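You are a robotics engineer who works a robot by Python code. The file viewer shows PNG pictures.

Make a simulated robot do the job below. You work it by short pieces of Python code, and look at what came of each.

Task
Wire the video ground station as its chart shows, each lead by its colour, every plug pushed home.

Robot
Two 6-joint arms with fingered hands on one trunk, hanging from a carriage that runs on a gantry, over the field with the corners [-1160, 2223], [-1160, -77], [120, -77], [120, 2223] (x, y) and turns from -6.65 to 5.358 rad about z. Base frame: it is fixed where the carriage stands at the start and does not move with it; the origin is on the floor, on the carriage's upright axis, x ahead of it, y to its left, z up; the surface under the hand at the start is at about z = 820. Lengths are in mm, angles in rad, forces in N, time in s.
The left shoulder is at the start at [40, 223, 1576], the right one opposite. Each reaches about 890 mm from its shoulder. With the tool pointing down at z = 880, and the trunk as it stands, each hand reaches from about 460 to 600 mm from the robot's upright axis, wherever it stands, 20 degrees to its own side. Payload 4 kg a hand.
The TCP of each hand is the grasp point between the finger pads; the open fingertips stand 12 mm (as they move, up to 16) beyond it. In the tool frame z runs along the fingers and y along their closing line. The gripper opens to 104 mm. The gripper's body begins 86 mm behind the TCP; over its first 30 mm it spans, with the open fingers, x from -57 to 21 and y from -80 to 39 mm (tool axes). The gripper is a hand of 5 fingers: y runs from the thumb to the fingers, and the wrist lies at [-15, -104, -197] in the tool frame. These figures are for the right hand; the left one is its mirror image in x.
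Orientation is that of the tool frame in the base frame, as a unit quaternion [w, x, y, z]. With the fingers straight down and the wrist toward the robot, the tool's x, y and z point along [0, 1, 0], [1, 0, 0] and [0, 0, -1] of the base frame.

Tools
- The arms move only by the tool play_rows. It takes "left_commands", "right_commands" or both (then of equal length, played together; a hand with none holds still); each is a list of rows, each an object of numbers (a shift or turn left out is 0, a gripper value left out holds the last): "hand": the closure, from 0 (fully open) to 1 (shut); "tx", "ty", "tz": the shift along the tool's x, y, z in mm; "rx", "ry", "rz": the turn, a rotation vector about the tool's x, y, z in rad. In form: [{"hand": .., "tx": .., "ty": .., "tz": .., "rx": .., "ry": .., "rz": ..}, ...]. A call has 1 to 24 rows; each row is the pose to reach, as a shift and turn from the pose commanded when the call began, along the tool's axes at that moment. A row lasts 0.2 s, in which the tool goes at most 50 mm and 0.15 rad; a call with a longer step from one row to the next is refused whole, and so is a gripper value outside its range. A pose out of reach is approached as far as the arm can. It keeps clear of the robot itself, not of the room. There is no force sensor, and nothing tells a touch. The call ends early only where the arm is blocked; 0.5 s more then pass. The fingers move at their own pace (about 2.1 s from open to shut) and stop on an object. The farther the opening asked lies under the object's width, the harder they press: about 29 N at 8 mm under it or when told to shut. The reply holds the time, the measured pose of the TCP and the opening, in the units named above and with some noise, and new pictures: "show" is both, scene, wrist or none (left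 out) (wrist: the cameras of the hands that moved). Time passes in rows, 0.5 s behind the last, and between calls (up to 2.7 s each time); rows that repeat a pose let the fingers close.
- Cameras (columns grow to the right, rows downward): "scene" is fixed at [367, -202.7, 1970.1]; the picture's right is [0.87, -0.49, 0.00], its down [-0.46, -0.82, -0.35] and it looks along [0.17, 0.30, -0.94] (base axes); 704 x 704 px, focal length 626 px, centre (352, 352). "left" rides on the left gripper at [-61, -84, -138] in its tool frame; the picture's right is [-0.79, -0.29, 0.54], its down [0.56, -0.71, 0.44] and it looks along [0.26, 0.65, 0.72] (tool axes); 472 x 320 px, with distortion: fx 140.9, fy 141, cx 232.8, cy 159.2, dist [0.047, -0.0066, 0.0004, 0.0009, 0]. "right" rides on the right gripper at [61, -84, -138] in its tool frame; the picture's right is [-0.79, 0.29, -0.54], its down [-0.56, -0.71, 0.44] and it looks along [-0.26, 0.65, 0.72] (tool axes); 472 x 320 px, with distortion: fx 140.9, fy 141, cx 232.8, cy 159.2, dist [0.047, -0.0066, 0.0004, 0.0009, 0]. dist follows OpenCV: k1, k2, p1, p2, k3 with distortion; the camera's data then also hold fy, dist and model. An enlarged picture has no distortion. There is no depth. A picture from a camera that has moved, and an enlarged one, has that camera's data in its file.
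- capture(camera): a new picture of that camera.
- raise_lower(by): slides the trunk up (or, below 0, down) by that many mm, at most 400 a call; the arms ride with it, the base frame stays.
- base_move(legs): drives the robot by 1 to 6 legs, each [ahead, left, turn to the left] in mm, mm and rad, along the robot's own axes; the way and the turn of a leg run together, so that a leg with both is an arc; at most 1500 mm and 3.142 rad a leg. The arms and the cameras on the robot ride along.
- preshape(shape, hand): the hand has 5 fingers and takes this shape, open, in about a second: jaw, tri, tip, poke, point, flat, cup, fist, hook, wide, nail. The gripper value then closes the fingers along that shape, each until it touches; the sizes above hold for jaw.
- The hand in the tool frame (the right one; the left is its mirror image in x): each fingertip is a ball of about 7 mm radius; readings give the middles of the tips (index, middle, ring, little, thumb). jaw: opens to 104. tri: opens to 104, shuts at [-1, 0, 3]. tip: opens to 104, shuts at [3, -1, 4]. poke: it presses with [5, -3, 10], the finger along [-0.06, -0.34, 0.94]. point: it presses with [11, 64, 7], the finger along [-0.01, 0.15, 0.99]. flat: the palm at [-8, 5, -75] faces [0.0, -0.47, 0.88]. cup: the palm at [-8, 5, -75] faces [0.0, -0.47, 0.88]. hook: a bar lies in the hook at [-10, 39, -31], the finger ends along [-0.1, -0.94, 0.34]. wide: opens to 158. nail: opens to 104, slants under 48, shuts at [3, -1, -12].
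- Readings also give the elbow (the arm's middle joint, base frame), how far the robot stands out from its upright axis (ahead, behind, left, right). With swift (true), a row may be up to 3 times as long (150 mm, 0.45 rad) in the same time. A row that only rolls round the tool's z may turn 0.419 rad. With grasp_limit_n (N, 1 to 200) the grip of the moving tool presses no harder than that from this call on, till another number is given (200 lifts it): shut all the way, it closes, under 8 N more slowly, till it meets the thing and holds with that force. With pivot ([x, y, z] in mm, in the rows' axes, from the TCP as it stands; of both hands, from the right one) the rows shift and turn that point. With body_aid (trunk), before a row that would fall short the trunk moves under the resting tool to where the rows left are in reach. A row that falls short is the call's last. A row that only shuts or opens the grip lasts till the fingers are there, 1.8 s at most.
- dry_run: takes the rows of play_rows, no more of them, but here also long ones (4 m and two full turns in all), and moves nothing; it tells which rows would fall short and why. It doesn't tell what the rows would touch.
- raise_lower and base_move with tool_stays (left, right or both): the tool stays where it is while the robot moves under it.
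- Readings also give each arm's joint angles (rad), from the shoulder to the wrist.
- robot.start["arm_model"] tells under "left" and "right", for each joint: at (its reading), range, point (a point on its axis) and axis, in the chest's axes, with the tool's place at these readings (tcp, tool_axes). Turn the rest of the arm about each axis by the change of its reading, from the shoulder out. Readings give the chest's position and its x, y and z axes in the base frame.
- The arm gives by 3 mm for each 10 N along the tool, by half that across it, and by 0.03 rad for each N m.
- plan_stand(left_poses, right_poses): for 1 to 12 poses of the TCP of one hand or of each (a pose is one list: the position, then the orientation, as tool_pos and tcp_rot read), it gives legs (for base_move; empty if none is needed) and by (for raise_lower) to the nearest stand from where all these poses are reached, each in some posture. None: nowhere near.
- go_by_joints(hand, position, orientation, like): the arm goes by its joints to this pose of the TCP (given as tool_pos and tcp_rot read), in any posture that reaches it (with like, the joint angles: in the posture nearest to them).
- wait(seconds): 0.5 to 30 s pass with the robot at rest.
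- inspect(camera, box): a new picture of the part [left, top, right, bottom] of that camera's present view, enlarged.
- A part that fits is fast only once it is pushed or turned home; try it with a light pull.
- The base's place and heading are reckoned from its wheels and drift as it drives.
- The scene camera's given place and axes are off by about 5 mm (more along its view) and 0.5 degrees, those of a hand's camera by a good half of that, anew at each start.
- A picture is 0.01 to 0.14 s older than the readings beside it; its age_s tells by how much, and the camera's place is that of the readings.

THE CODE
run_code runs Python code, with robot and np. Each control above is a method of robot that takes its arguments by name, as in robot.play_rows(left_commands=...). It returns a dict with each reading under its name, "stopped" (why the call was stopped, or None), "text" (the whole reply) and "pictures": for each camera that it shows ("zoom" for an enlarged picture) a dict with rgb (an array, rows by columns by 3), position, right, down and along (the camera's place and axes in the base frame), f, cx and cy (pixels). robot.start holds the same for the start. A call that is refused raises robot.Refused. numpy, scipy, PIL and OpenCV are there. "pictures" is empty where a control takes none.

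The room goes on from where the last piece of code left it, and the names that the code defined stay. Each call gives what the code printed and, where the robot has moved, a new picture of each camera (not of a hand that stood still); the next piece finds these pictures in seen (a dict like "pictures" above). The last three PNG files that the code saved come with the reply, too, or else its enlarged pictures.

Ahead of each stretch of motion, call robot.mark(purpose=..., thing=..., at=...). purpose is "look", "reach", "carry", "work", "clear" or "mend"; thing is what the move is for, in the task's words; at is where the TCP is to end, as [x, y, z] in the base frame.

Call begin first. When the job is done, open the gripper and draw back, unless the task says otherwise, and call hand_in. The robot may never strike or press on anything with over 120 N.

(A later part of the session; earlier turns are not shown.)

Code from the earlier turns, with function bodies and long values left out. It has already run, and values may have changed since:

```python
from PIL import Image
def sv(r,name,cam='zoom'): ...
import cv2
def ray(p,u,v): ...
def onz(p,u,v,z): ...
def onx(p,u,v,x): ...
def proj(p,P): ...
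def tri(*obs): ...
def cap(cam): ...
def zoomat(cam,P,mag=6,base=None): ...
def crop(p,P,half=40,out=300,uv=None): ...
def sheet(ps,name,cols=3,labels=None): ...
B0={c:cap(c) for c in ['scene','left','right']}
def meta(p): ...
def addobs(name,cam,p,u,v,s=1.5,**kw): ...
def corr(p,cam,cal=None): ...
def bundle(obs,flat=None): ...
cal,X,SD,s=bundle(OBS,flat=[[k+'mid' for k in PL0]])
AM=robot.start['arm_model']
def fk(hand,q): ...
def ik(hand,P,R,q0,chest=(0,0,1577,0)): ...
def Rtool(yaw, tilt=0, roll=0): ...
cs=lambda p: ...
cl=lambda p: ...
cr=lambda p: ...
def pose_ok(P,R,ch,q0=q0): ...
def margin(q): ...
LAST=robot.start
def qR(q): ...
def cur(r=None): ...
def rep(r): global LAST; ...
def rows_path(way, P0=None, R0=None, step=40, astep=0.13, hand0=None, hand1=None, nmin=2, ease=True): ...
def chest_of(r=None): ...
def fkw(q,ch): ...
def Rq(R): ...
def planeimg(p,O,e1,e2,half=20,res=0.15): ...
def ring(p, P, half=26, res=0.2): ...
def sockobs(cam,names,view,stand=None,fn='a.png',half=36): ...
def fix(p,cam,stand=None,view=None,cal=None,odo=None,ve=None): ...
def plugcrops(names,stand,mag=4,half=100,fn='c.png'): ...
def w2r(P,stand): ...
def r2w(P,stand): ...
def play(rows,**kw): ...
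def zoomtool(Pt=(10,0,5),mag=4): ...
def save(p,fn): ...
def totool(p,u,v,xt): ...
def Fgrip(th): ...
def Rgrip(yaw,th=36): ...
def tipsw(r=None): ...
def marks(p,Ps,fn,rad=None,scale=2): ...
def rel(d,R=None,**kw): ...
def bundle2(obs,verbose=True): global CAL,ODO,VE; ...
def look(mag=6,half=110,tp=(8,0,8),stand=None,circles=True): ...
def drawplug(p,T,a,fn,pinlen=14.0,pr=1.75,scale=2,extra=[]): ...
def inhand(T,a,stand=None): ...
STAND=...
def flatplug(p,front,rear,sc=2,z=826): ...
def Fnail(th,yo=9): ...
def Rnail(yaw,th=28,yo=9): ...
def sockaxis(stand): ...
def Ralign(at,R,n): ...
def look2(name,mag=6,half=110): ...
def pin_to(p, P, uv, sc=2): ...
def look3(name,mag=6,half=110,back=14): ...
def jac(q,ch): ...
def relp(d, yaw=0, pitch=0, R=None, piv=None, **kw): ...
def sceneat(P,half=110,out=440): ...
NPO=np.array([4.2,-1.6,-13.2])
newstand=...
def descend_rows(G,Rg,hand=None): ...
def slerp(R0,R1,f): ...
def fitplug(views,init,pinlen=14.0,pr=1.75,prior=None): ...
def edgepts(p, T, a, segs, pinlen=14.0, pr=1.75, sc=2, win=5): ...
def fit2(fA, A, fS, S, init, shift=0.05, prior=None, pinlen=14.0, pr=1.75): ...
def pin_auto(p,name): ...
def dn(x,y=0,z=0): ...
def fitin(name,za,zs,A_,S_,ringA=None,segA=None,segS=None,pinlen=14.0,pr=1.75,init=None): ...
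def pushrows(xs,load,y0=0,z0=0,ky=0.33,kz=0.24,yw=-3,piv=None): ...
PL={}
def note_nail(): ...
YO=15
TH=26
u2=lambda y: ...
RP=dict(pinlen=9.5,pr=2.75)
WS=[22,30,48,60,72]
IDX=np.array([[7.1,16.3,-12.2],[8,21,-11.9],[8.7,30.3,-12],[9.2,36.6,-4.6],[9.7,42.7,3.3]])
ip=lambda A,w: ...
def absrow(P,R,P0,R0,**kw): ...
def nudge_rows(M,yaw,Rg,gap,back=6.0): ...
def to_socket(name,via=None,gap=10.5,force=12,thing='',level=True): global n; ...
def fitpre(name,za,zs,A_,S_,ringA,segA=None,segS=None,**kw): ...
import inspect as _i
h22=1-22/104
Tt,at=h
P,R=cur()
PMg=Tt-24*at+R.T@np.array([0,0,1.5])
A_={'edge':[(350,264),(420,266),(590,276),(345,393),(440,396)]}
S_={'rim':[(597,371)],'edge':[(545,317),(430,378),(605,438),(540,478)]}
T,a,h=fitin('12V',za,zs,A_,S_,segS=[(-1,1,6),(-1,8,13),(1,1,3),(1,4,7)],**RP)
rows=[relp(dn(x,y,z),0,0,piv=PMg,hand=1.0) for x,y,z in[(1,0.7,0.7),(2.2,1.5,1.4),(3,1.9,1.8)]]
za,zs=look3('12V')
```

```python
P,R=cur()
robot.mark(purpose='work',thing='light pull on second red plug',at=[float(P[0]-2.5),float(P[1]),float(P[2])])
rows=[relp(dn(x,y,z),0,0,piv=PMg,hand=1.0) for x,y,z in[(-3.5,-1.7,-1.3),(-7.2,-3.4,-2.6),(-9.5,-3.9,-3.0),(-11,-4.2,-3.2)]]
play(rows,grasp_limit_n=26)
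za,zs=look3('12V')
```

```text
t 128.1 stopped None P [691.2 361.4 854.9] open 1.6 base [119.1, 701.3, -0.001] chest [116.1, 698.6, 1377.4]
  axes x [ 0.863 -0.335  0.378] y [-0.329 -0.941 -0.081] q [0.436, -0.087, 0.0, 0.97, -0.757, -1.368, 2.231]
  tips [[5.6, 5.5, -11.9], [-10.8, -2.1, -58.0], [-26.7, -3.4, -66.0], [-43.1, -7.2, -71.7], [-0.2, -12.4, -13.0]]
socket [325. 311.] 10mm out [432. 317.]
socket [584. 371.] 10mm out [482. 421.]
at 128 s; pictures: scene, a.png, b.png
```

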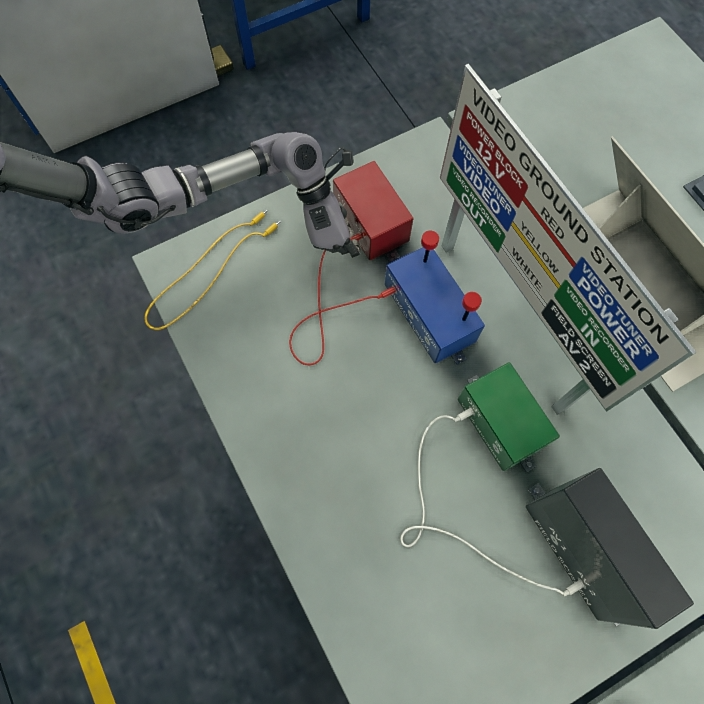

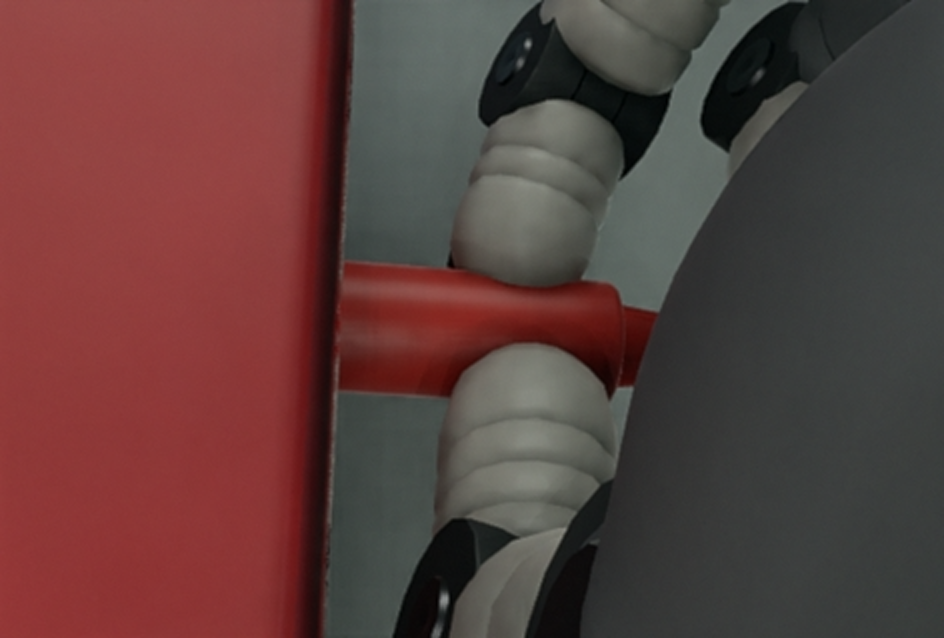

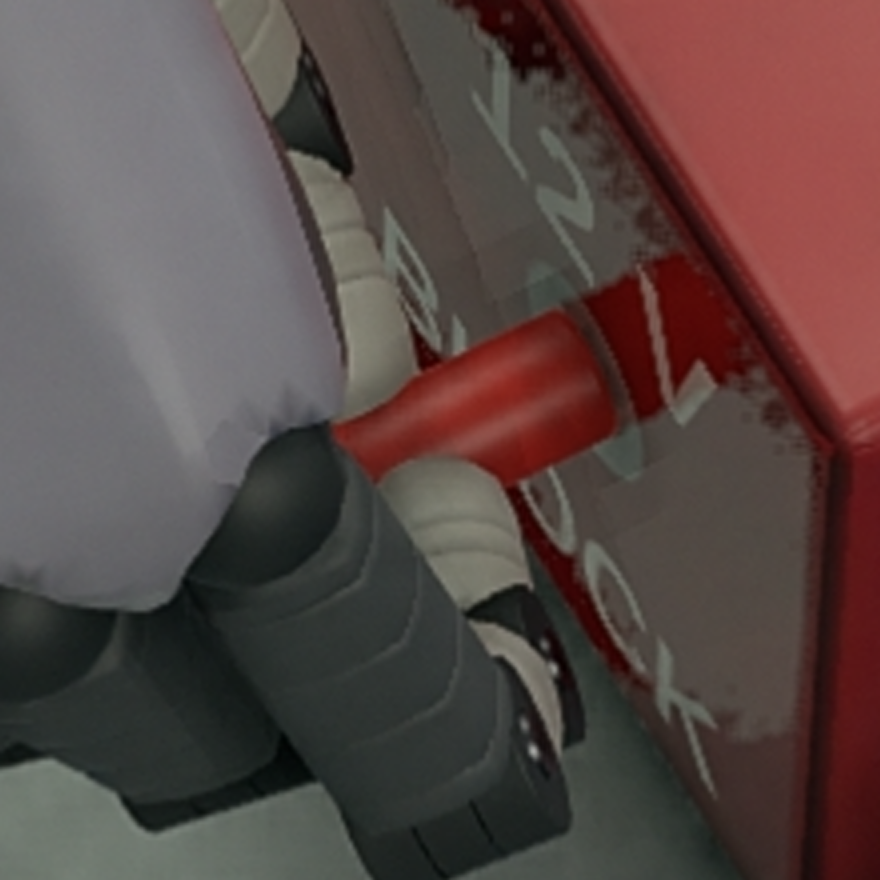

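```python
zy=sceneat(np.array([560,505,826]),half=200,out=500);marks(cs(zy),[],'c.png')
PL['Y']=zy
zw=zoomat('scene',np.array([430,450,826]),3,cs(B0['scene']));marks(cs(zw),[],'b.png',scale=1.4)
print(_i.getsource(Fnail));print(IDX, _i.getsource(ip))
```

```text
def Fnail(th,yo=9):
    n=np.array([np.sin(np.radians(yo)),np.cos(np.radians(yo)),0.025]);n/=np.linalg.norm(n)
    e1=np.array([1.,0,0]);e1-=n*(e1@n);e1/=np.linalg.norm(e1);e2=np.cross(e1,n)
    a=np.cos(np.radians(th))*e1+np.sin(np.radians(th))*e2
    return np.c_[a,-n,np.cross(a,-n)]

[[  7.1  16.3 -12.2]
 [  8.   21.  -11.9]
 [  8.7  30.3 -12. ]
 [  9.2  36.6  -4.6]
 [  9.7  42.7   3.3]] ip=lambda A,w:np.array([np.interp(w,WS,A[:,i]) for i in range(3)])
at 128 s; pictures: c.png, b.png
```

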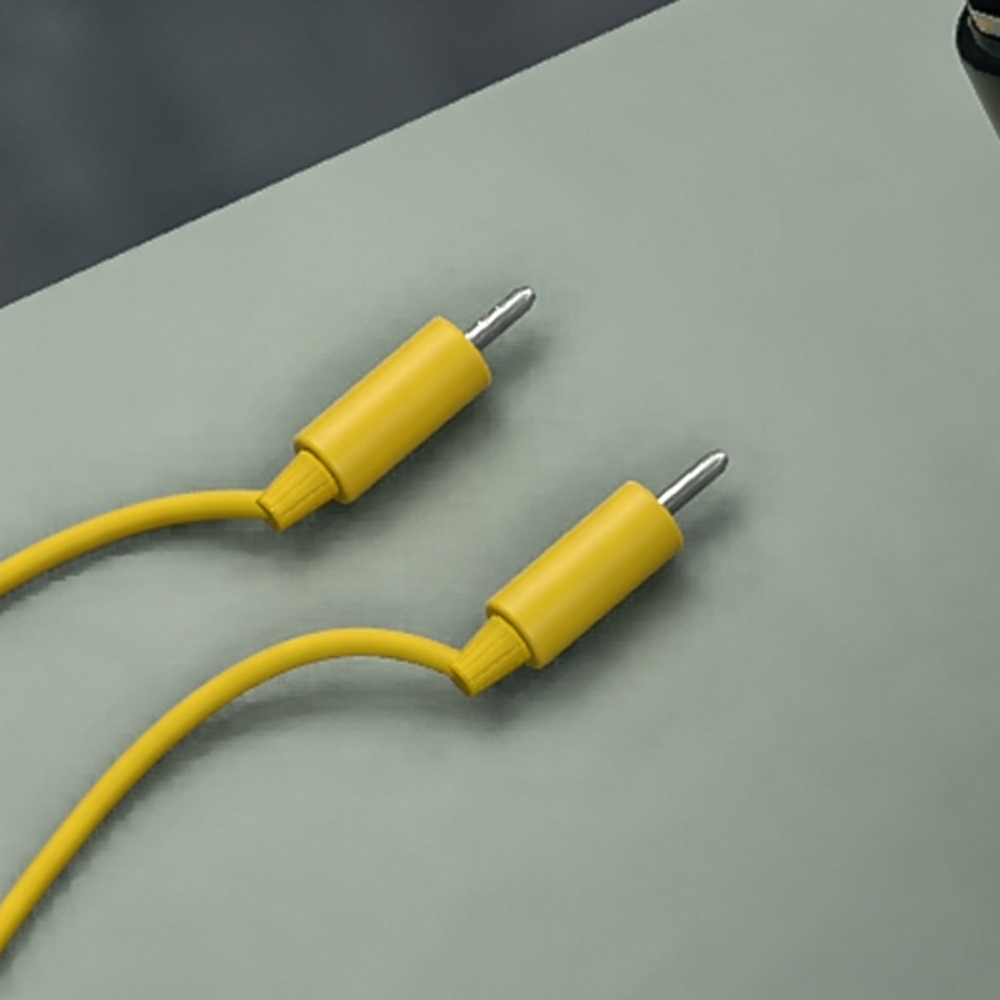

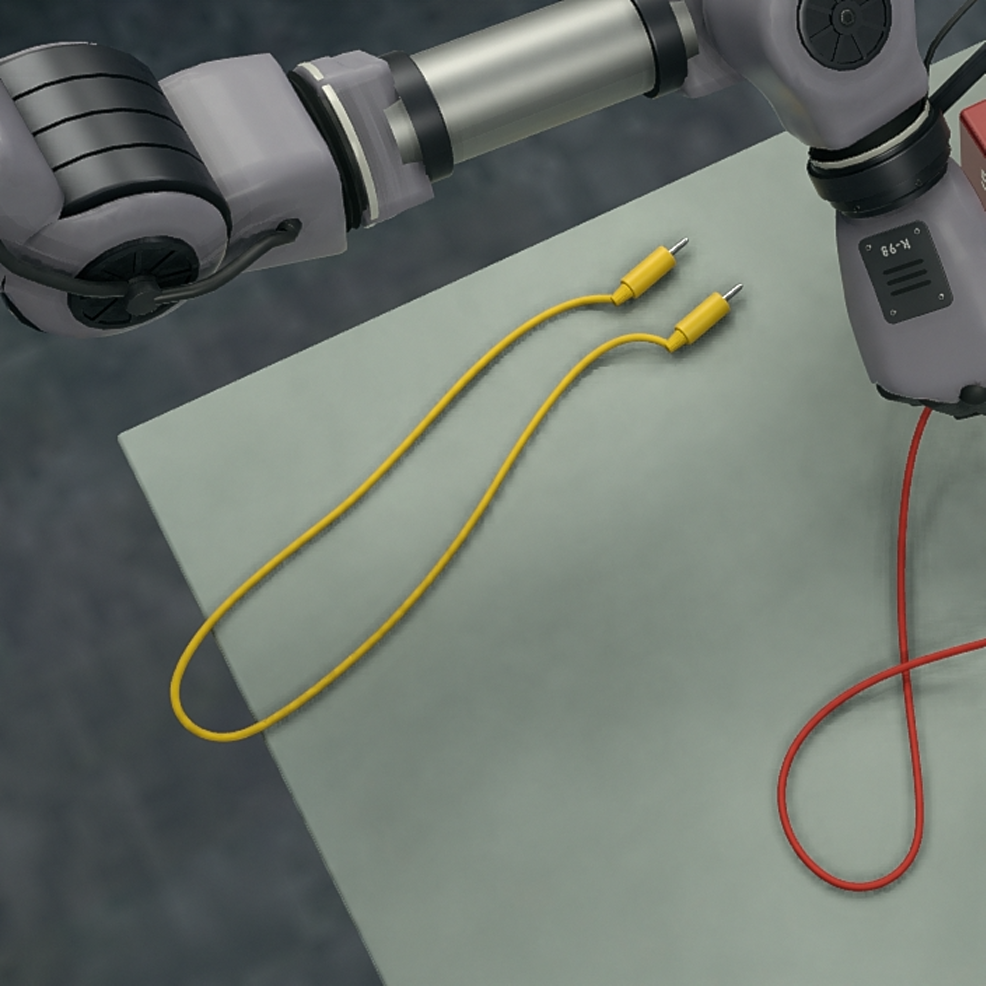

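```python
MY2,yY2=flatplug(cs(zy),(465,349),(321,472))
MY1,yY1=flatplug(cs(zy),(658,513),(513,637))
d=MY2-MY1;ax=u2(yY2);print('gap',d@np.array([-ax[1],ax[0],0]),'along',d@ax)
pts=[(612,298),(570,303),(520,333),(470,377),(420,430),(370,483),(300,540),(230,600),(190,650),(175,700),(195,730),(225,738),(270,720),(340,667),(410,600),(460,540),(500,475),(545,405),(590,360),(635,338),(668,346)]
W=np.array([onz(cs(zw),(u+.5)/1.4-.5,(v+.5)/1.4-.5,823) for u,v in pts]);print(W.round(0)[:,:2].tolist(),np.linalg.norm(np.diff(W,axis=0),axis=1).sum())
print('edge',onz(cs(zy),0,153,820).round(),onz(cs(zy),338,0,820).round())
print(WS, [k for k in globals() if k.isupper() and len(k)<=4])
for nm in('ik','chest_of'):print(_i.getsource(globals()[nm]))
```

```text
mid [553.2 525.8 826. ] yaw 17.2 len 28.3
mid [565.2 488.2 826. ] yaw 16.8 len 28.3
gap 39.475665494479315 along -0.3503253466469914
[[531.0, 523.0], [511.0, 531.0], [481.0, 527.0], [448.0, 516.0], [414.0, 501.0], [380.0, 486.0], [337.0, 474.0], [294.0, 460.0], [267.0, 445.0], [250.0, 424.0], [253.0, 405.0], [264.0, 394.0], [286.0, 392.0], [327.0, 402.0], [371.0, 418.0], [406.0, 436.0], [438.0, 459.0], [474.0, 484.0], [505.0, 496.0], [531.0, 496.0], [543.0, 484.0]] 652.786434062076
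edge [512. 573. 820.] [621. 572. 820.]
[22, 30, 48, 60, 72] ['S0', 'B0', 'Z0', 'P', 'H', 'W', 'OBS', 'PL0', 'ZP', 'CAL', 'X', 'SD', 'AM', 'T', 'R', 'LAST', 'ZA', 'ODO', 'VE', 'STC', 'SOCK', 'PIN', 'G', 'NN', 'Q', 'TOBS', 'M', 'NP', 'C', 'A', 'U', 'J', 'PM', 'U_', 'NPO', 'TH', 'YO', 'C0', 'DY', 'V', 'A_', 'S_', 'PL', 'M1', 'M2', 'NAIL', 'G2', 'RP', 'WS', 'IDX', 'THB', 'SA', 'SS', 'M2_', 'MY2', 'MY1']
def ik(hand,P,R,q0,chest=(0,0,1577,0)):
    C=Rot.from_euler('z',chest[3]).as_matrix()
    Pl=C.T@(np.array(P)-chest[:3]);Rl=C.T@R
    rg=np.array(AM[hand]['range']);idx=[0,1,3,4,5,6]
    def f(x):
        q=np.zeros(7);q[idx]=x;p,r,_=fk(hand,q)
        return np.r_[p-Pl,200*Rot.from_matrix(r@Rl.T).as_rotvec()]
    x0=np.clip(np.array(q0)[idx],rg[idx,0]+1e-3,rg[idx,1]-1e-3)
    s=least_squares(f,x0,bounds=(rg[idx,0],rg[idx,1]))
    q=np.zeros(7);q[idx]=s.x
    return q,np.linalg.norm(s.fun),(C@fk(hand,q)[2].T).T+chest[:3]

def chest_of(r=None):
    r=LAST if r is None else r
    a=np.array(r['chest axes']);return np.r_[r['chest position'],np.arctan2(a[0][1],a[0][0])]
at 128 s; pictures: none, as the robot has not moved
```

```python
print(np.array(AM['right']['range']).round(2).tolist(), list(X.keys()))
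M,yaw=MY2,yY2;ax=u2(yaw);rt=np.array([ax[1],-ax[0],0]);Rg=Rnail(yaw,TH,YO)
q0=LAST['right_joint angles']
for by in (800,830,860,900):
    for nm,Pp in(('hover',np.r_[M[:2],905]+19*rt-3*ax-Rg@ip(IDX,60)),('grip',M-6*ax-Rg@NPO),('up',M+[-40,0,130]-Rg@NPO)):
        q,e,_=ik('right',Pp,Rg,q0,chest=np.array([118,by-2.8,1378,0]));print(by,nm,Pp.round(),q.round(2),round(e,1))
```

```text
[[-1.15, 2.97], [-0.4, 2.57], [0.0, 0.0], [0.03, 2.51], [-2.86, 2.86], [-2.01, 2.01], [-3.0, 3.0]] ['12V', '5V', 'AV1', 'AV2', 'IN', 'OUT', 'POWER', 'R1mid', 'R1tail', 'R1tip', 'R2mid', 'R2tail', 'R2tip', 'SOUND', 'VIDEO', 'W1mid', 'W1tail', 'W1tip', 'W2mid', 'W2tail', 'W2tip', 'Y1mid', 'Y1tail', 'Y1tip', 'Y2mid', 'Y2tail', 'Y2tip']
800 hover [548. 544. 900.] [-0.14 -0.36  0.    1.8  -0.9  -1.21  1.69] 0.0
800 grip [549. 524. 812.] [-0.14 -0.22  0.    1.53 -0.86 -1.05  1.92] 0.0
800 up [515. 526. 942.] [-0.21 -0.38  0.    2.01 -0.86 -1.29  1.54] 0.0
830 hover [548. 544. 900.] [-0.14 -0.26  0.    1.83 -0.8  -1.25  1.68] 0.0
830 grip [549. 524. 812.] [-0.14 -0.14  0.    1.55 -0.77 -1.06  1.91] 0.0
830 up [515. 526. 942.] [-0.2  -0.25  0.    2.04 -0.76 -1.35  1.56] 0.0
860 hover [548. 544. 900.] [-0.13 -0.16  0.    1.84 -0.71 -1.29  1.69] 0.0
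860 grip [549. 524. 812.] [-0.14 -0.06  0.    1.56 -0.69 -1.07  1.9 ] 0.0
860 up [515. 526. 942.] [-0.2  -0.12  0.    2.05 -0.65 -1.4   1.6 ] 0.0
900 hover [548. 544. 900.] [-0.14 -0.02  0.    1.86 -0.58 -1.32  1.71] 0.0
900 grip [549. 524. 812.] [-0.14  0.04  0.    1.56 -0.58 -1.07  1.89] 0.0
900 up [515. 526. 942.] [-0.21  0.05  0.    2.06 -0.5  -1.44  1.67] 0.0
at 128 s; pictures: none, as the robot has not moved
```

```python
dy=159.0
P,R=cur();Mr=w2r(M,STAND);gap=39.5
Hh=np.r_[Mr[:2],905]+(gap/2-0.5)*rt-3*ax-Rg@ip(IDX,60)
Hs=Hh-[0,dy,0]
play([relp(dn(-2,-0.5,-0.4),0,0,piv=PMg,hand=1.0)],grasp_limit_n=26)
zs=sceneat(X['12V']-[14,0,0]);marks(cs(zs),[X['12V']],'a.png')
P,R=cur();h60=1-60/104
rows=[dict(hand=h22),dict(hand=h22),rel([0,0,8],hand=h22),rel([-1,0,24],hand=h22),rel([-12,1,42],hand=h22)]
Pa=P+[-12,1,42]
for f,z in((0.2,9),(0.45,12),(0.7,9),(0.9,3),(1,0)):
    rows.append(absrow(Pa+(Hs-Pa)*f+[0,0,z],slerp(R,Rg,f),P,R,hand=h22+(h60-h22)*min(1,f*1.3)))
dr=robot.dry_run(right_commands=rows)['text'];print(dr)
if 'every row' in dr:
    robot.mark(purpose='clear',thing='second red plug in 12 V',at=[float(v) for v in Hs])
    play(rows,grasp_limit_n=200)
    zs=sceneat(X['12V']-[14,0,0]);marks(cs(zs),[X['12V']],'b.png')
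    zs=sceneat(X['POWER']-[14,0,0]);marks(cs(zs),[X['POWER']],'c.png')
```

```text
t 128.8 stopped None P [690.4 361.6 853.5] open 1.4 base [119.1, 701.3, -0.001] chest [116.5, 698.7, 1377.4]
  axes x [ 0.863 -0.335  0.378] y [-0.329 -0.941 -0.081] q [0.431, -0.087, 0.0, 0.976, -0.757, -1.368, 2.229]
  tips [[5.6, 5.5, -11.9], [-10.8, -2.1, -58.0], [-26.7, -3.4, -66.0], [-43.1, -7.2, -71.7], [-0.2, -12.4, -13.0]]
every row is in reach
right fingertips at the last pose, as now bent (base frame): [[547.0, 377.0, 914.0], [512.0, 380.0, 949.0], [494.0, 381.0, 950.0], [477.0, 384.0, 948.0], [540.0, 395.0, 914.0]]
t 132.5 stopped None P [546.1 382.6 901.9] open 59.1 base [119.1, 701.3, -0.001] chest [116.0, 698.1, 1377.4]
  axes x [0.906 0.009 0.423] y [ 0.05  -0.995 -0.085] q [-0.138, -0.161, 0.0, 1.848, -0.714, -1.286, 1.686]
  tips [[8.3, 36.0, -3.9], [-10.4, -4.2, -48.5], [-25.7, -7.1, -56.7], [-41.6, -9.4, -62.4], [0.2, -38.0, -5.1]]
at 132 s; pictures: scene, right, a.png, b.png, c.png
```

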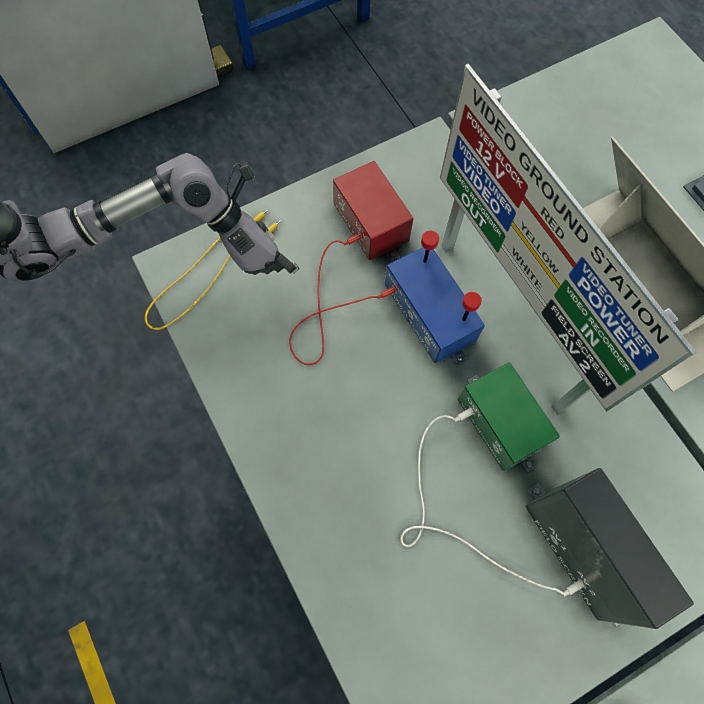

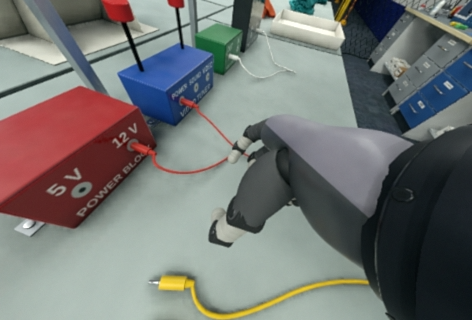

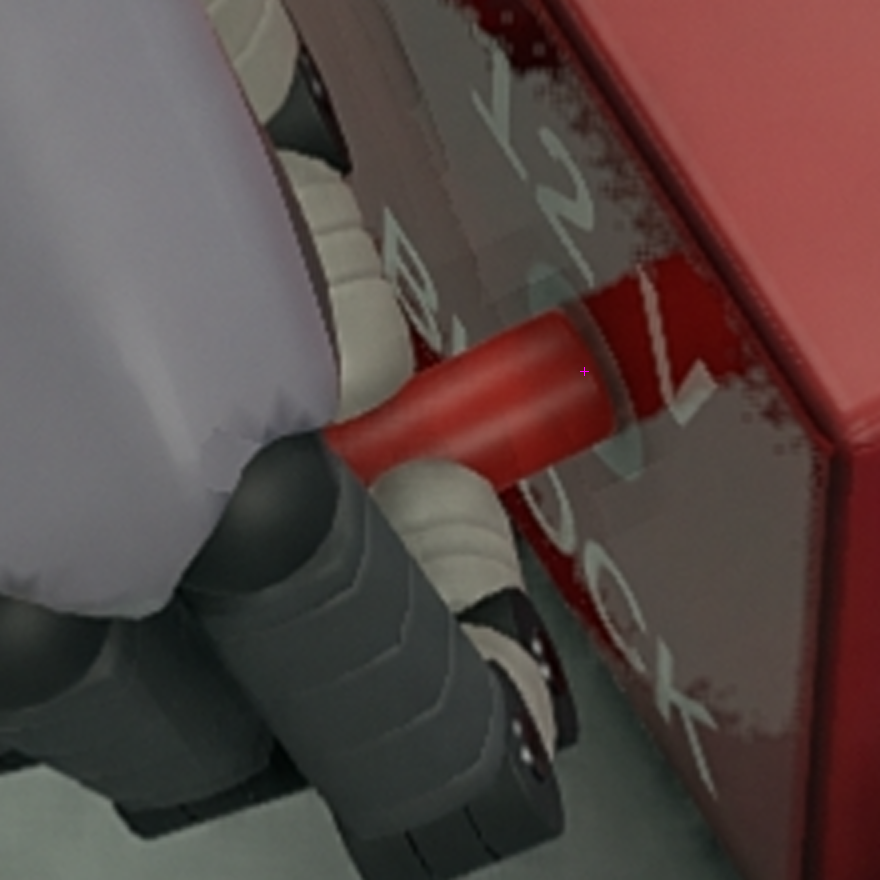

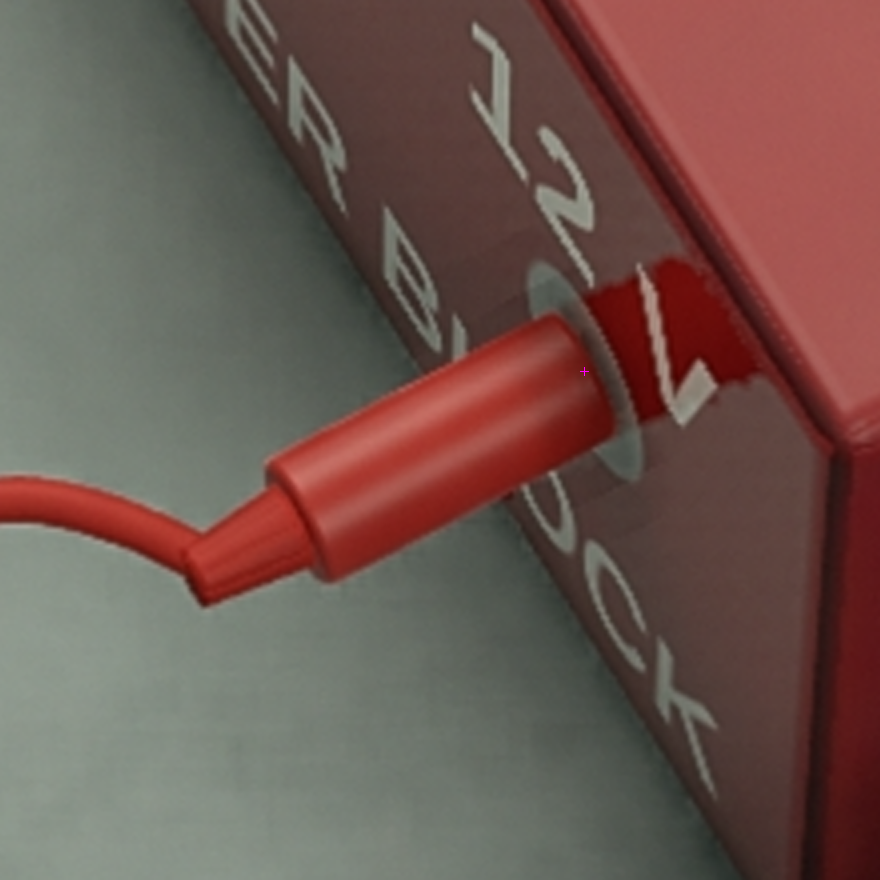

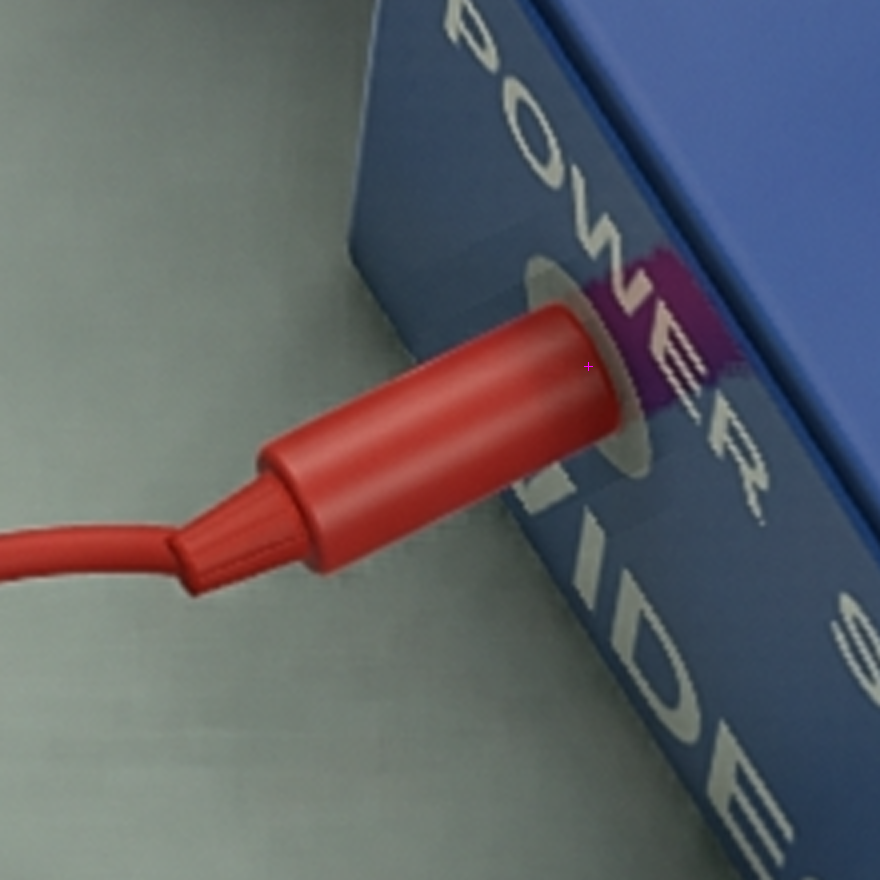

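```python
b=fix(cap('right'),'right',STAND)
za=zoomat('right',X['12V']-[10,0,0],6,b);za=crop(za,None,110,440,uv=proj(fix(za,'right',STAND),X['12V']-[10,0,0]))
marks(fix(za,'right',STAND),[X['12V']],'a.png')
ims=[]
for k in('12V','POWER','OUT','AV2'):
    z=sceneat(X[k],half=45,out=250);f=cs(z)
    im=marks(f,[X[k]],None)['rgb'];ts=np.linspace(0,2*np.pi,40)
    for t in ts:
        for rr in(6,10):
            u,v=(proj(f,X[k]+[0,rr*np.cos(t),rr*np.sin(t)])+.5)*2-.5;cv2.circle(im,(int(round(u)),int(round(v))),1,(0,255,255),-1)
    ims.append(im)
Image.fromarray(np.vstack([np.hstack(ims[:2]),np.hstack(ims[2:])])).save('b.png')
```

```text
at 132 s; pictures: a.png, b.png
```

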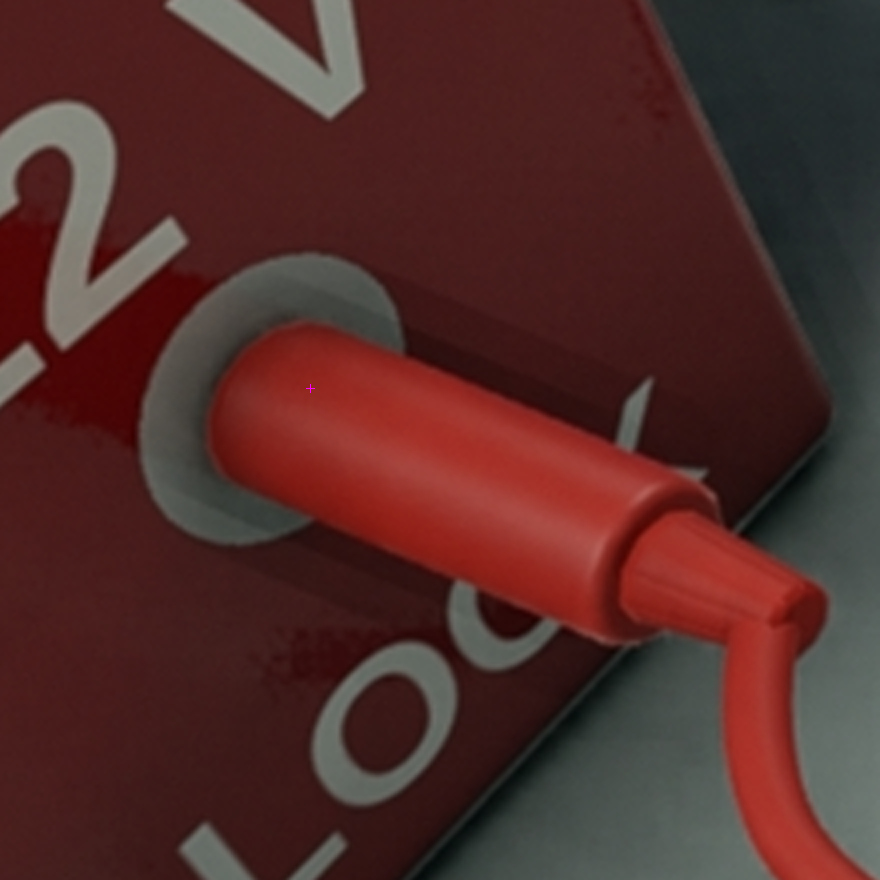

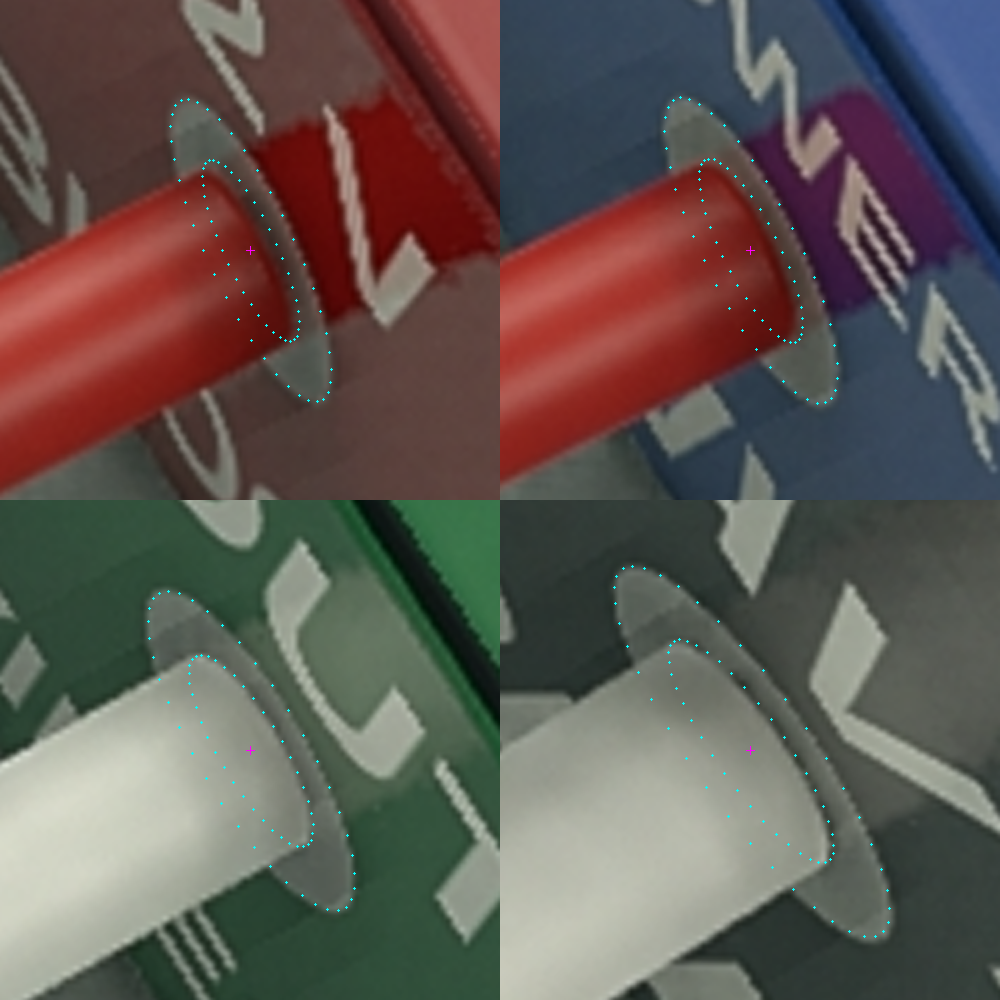

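```python
ZZ={}
ims=[]
for k in('12V','POWER'):
    C=X[k]-[12,0,0]
    z=zoomat('right',C,6,b);z=crop(z,None,110 if k=='12V' else 70,440,uv=proj(fix(z,'right',STAND),C))
    s=sceneat(C)
    ZZ[k]=(z,s)
marks(fix(ZZ['POWER'][0],'right',STAND),[X['POWER']],'a.png')
marks(fix(ZZ['12V'][0],'right',STAND),[X['12V']],'b.png')
marks(cs(ZZ['12V'][1]),[X['12V']],'c.png')
```

```text
at 132 s; pictures: a.png, b.png, c.png
```

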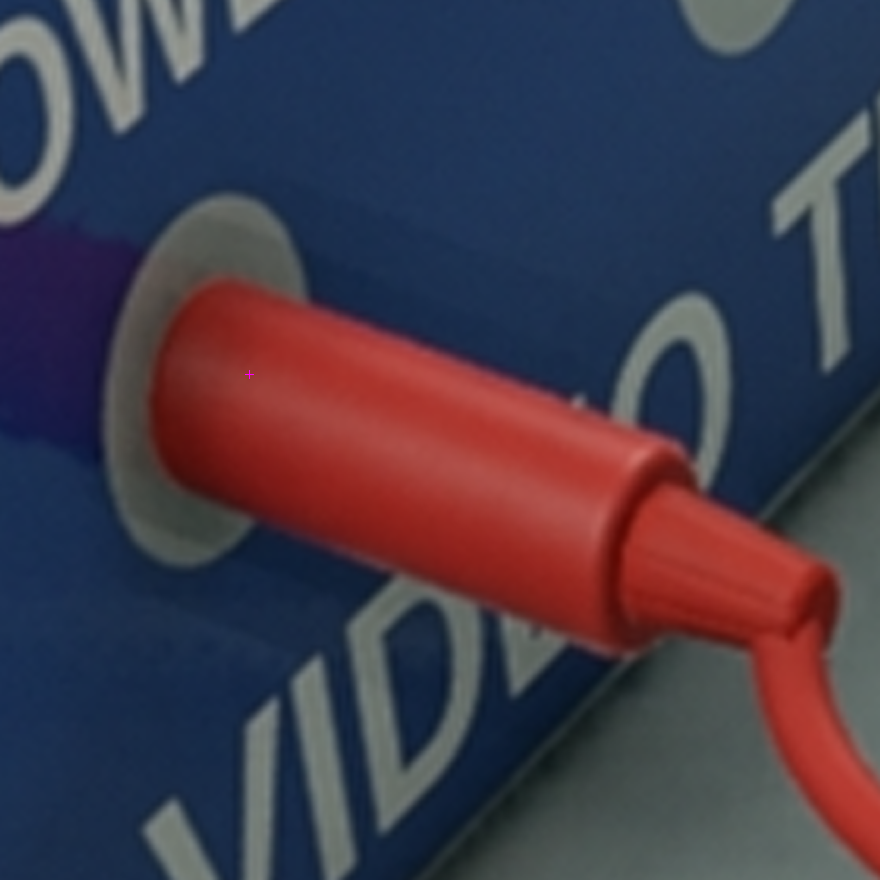

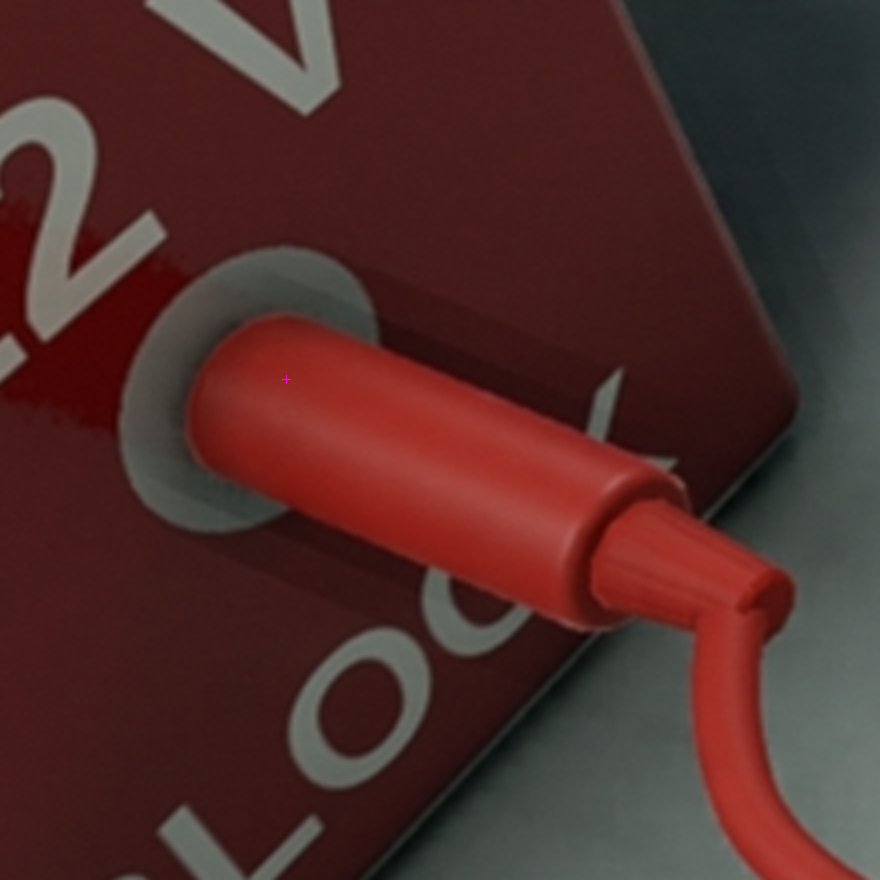

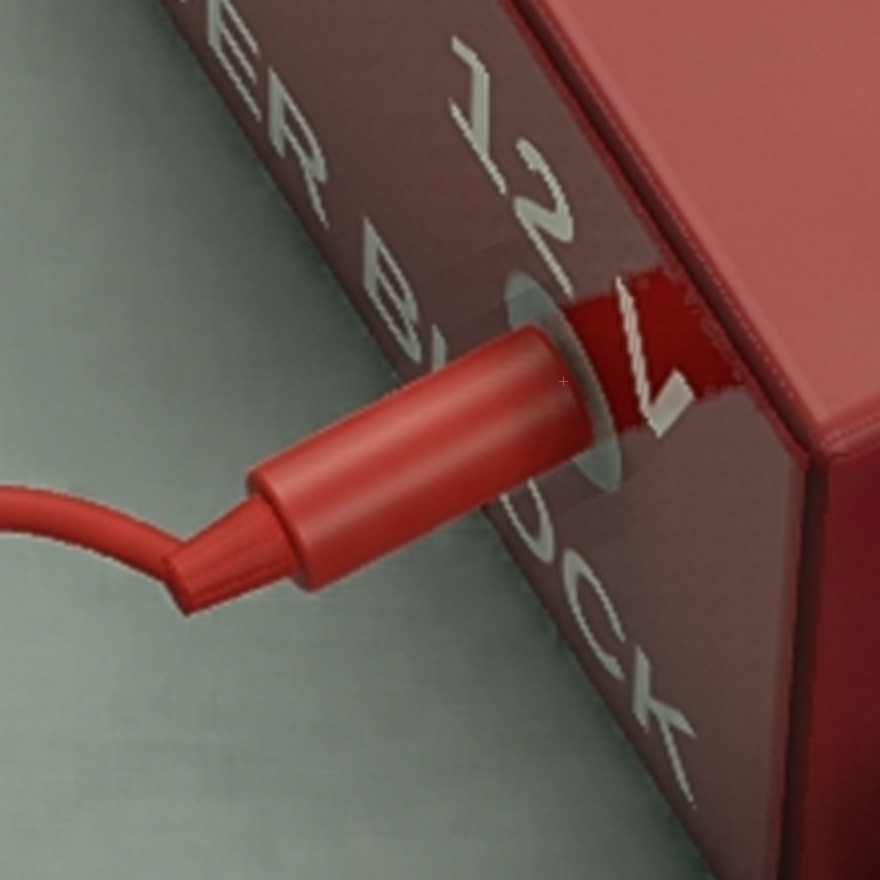

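```python
seg=[(-1,3,10),(-1,17,24),(1,3,10),(1,17,24)]
for k,ringA,A_,S_ in(('POWER',(206,381),{'edge':[(250,282),(640,432),(200,494),(600,647)]},{'rim':[(582,370)],'edge':[(529.5,314),(254.5,449),(589.5,446),(314.5,581)]}),
                     ('12V',(250,389),{'edge':[(330,322),(640,468),(220,475),(570,622)]},{'rim':[(574,381)],'edge':[(520,324),(260,463),(585,450),(320,589)]})):
    print(k)
    fA=pin_to(fix(ZZ[k][0],'right',STAND),X[k],ringA);fS=cs(ZZ[k][1])
    T,a=fit2(fA,A_,fS,S_,[*(X[k]+[6,0,0]),0,0],shift=2,**RP)
    A2={'sub':edgepts(fA,T,a,seg,9.5,2.75,win=4)};S2={'rim':S_['rim'],'sub':edgepts(fS,T,a,seg,9.5,2.75,win=4)}
    T,a=fit2(fA,A2,fS,S2,[*T,0,0],shift=2,**RP)
    print('front-socket',(T-6.75*a-X[k]).round(2))
    drawplug(fA,T,a,'a.png' if k=='POWER' else 'b.png',9.5,2.75)
drawplug(fS,T,a,'c.png',9.5,2.75)
```

```text
POWER
view shift [-1.82 -1.57  0.21]
fit rms 0.09 tip [716.3 224.  865. ] yaw,pitch [-1.2  1. ] scene shift [0. 0.] sd [0.2 0.1 0.1 0.2 0.3]
fit rms 0.17 tip [716.3 224.3 865.2] yaw,pitch [-0.6  1.2] scene shift [0. 0.] sd [0.2 0.1 0.1 0.2 0.2]
front-socket [-0.06  0.18  0.13]
12V
view shift [-1.17 -1.79 -0.22]
fit rms 0.2 tip [716.3 362.4 865.6] yaw,pitch [-0.1  4.5] scene shift [0. 0.] sd [0.2 0.1 0.2 0.2 0.4]
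fit rms 0.23 tip [716.2 362.6 865.5] yaw,pitch [0.5 4.1] scene shift [-0. -0.] sd [0.2 0.1 0.1 0.2 0.3]
front-socket [-0.39  0.05 -0.01]
at 132 s; pictures: a.png, b.png, c.png
```

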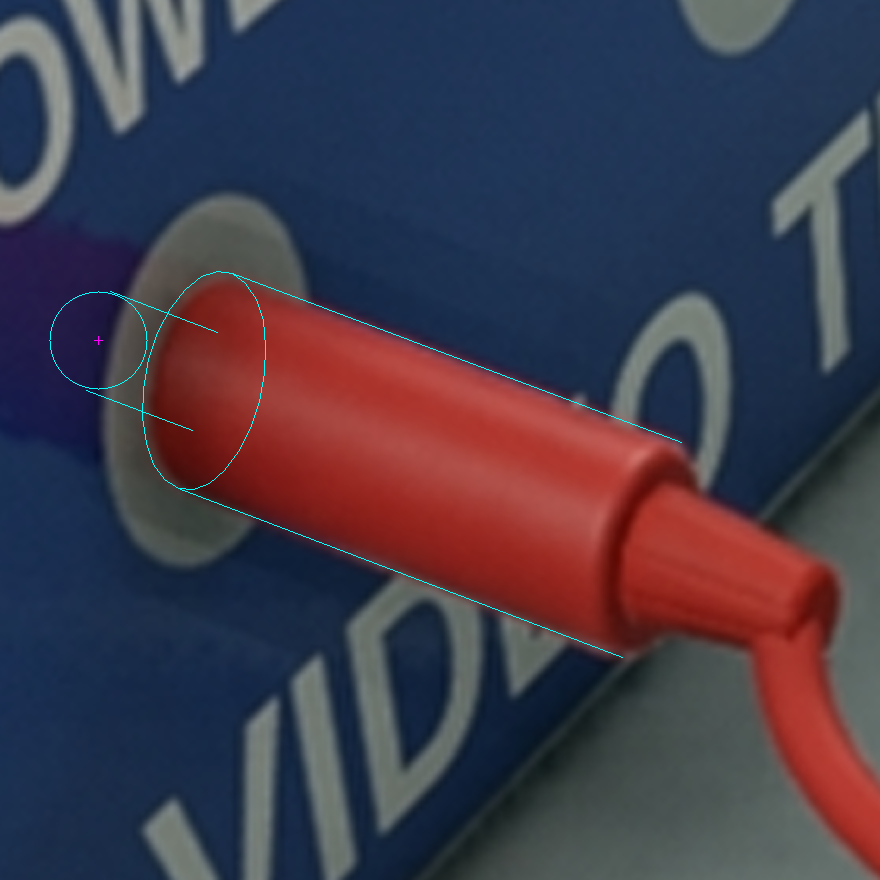

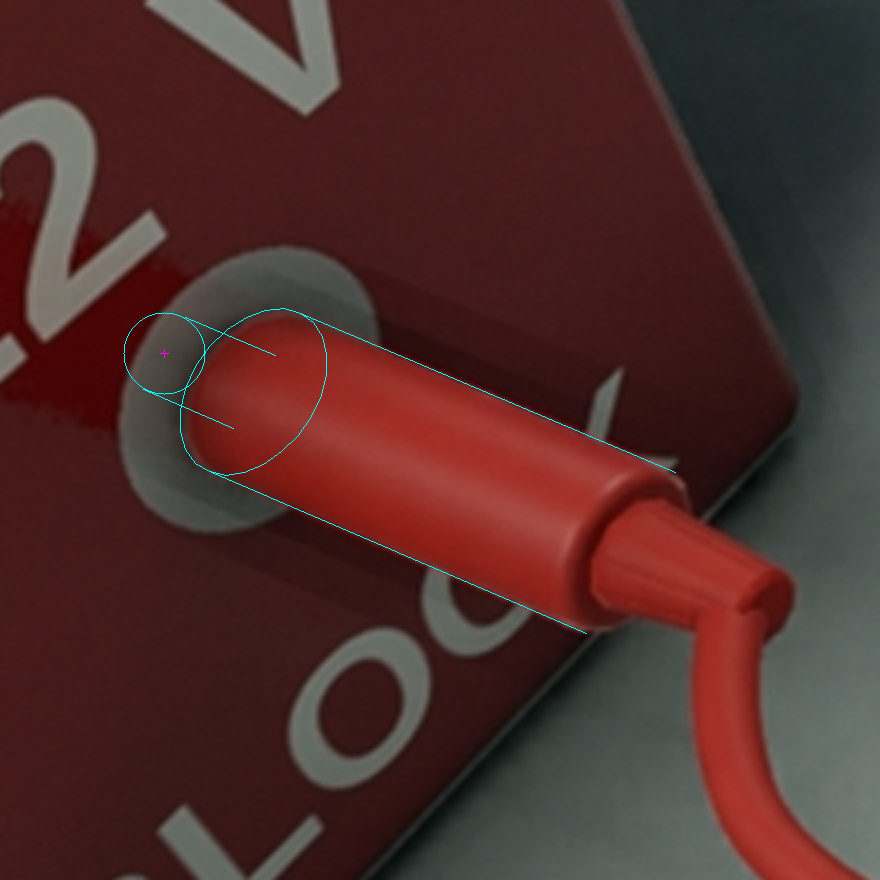

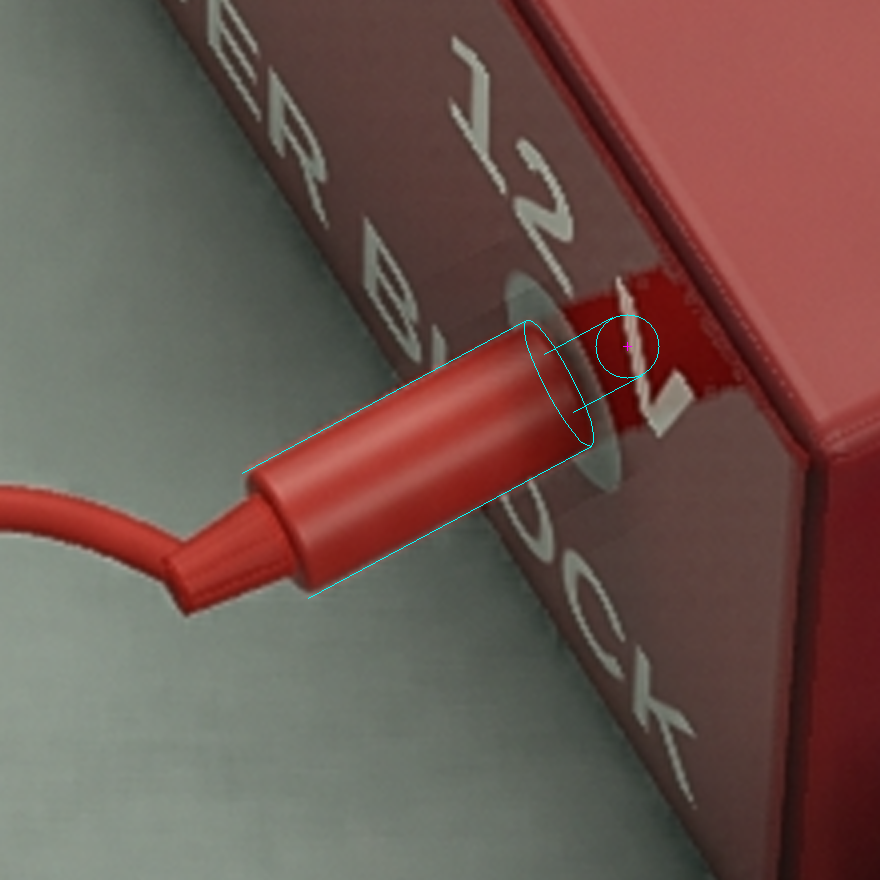

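```python
robot.mark(purpose='reach',thing='first yellow plug',at=[float(v) for v in (w2r(M,STAND)-6*ax-Rg@NPO)])
rep(robot.base_move(legs=[[0,dy,0]]))
newstand('A4')
b=fix(cap('right'),'right',STAND)
za=zoomat('right',(MY1+MY2)/2,2.5,b);fA=fix(za,'right',STAND)
drawplug(fA,MY2+(14+12.25)*u2(yY2),u2(yY2),'a.png',extra=[MY1+(14+12.25)*u2(yY1)]+[r2w(t,STAND) for t in tipsw()[[0,4]]])
print(tipsw().round(1))
```

```text
t 134.1 stopped None P [545.5 543.8 901.2] open 59.8 base [116.7, 854.3, -0.003] chest [117.1, 858.4, 1377.9]
  axes x [0.907 0.007 0.421] y [ 0.048 -0.995 -0.086] q [-0.136, -0.159, 0.0, 1.848, -0.709, -1.292, 1.686]
  tips [[8.3, 36.0, -3.9], [-10.4, -4.2, -48.5], [-25.7, -7.1, -56.7], [-41.6, -9.4, -62.4], [0.2, -38.0, -5.1]]
[[553.1 507.7 905.1]
 [515.6 543.2 941. ]
 [498.1 545.1 942.2]
 [481.2 546.8 940.8]
 [541.7 581.1 909.1]]
at 134 s; pictures: scene, right, left, a.png
```

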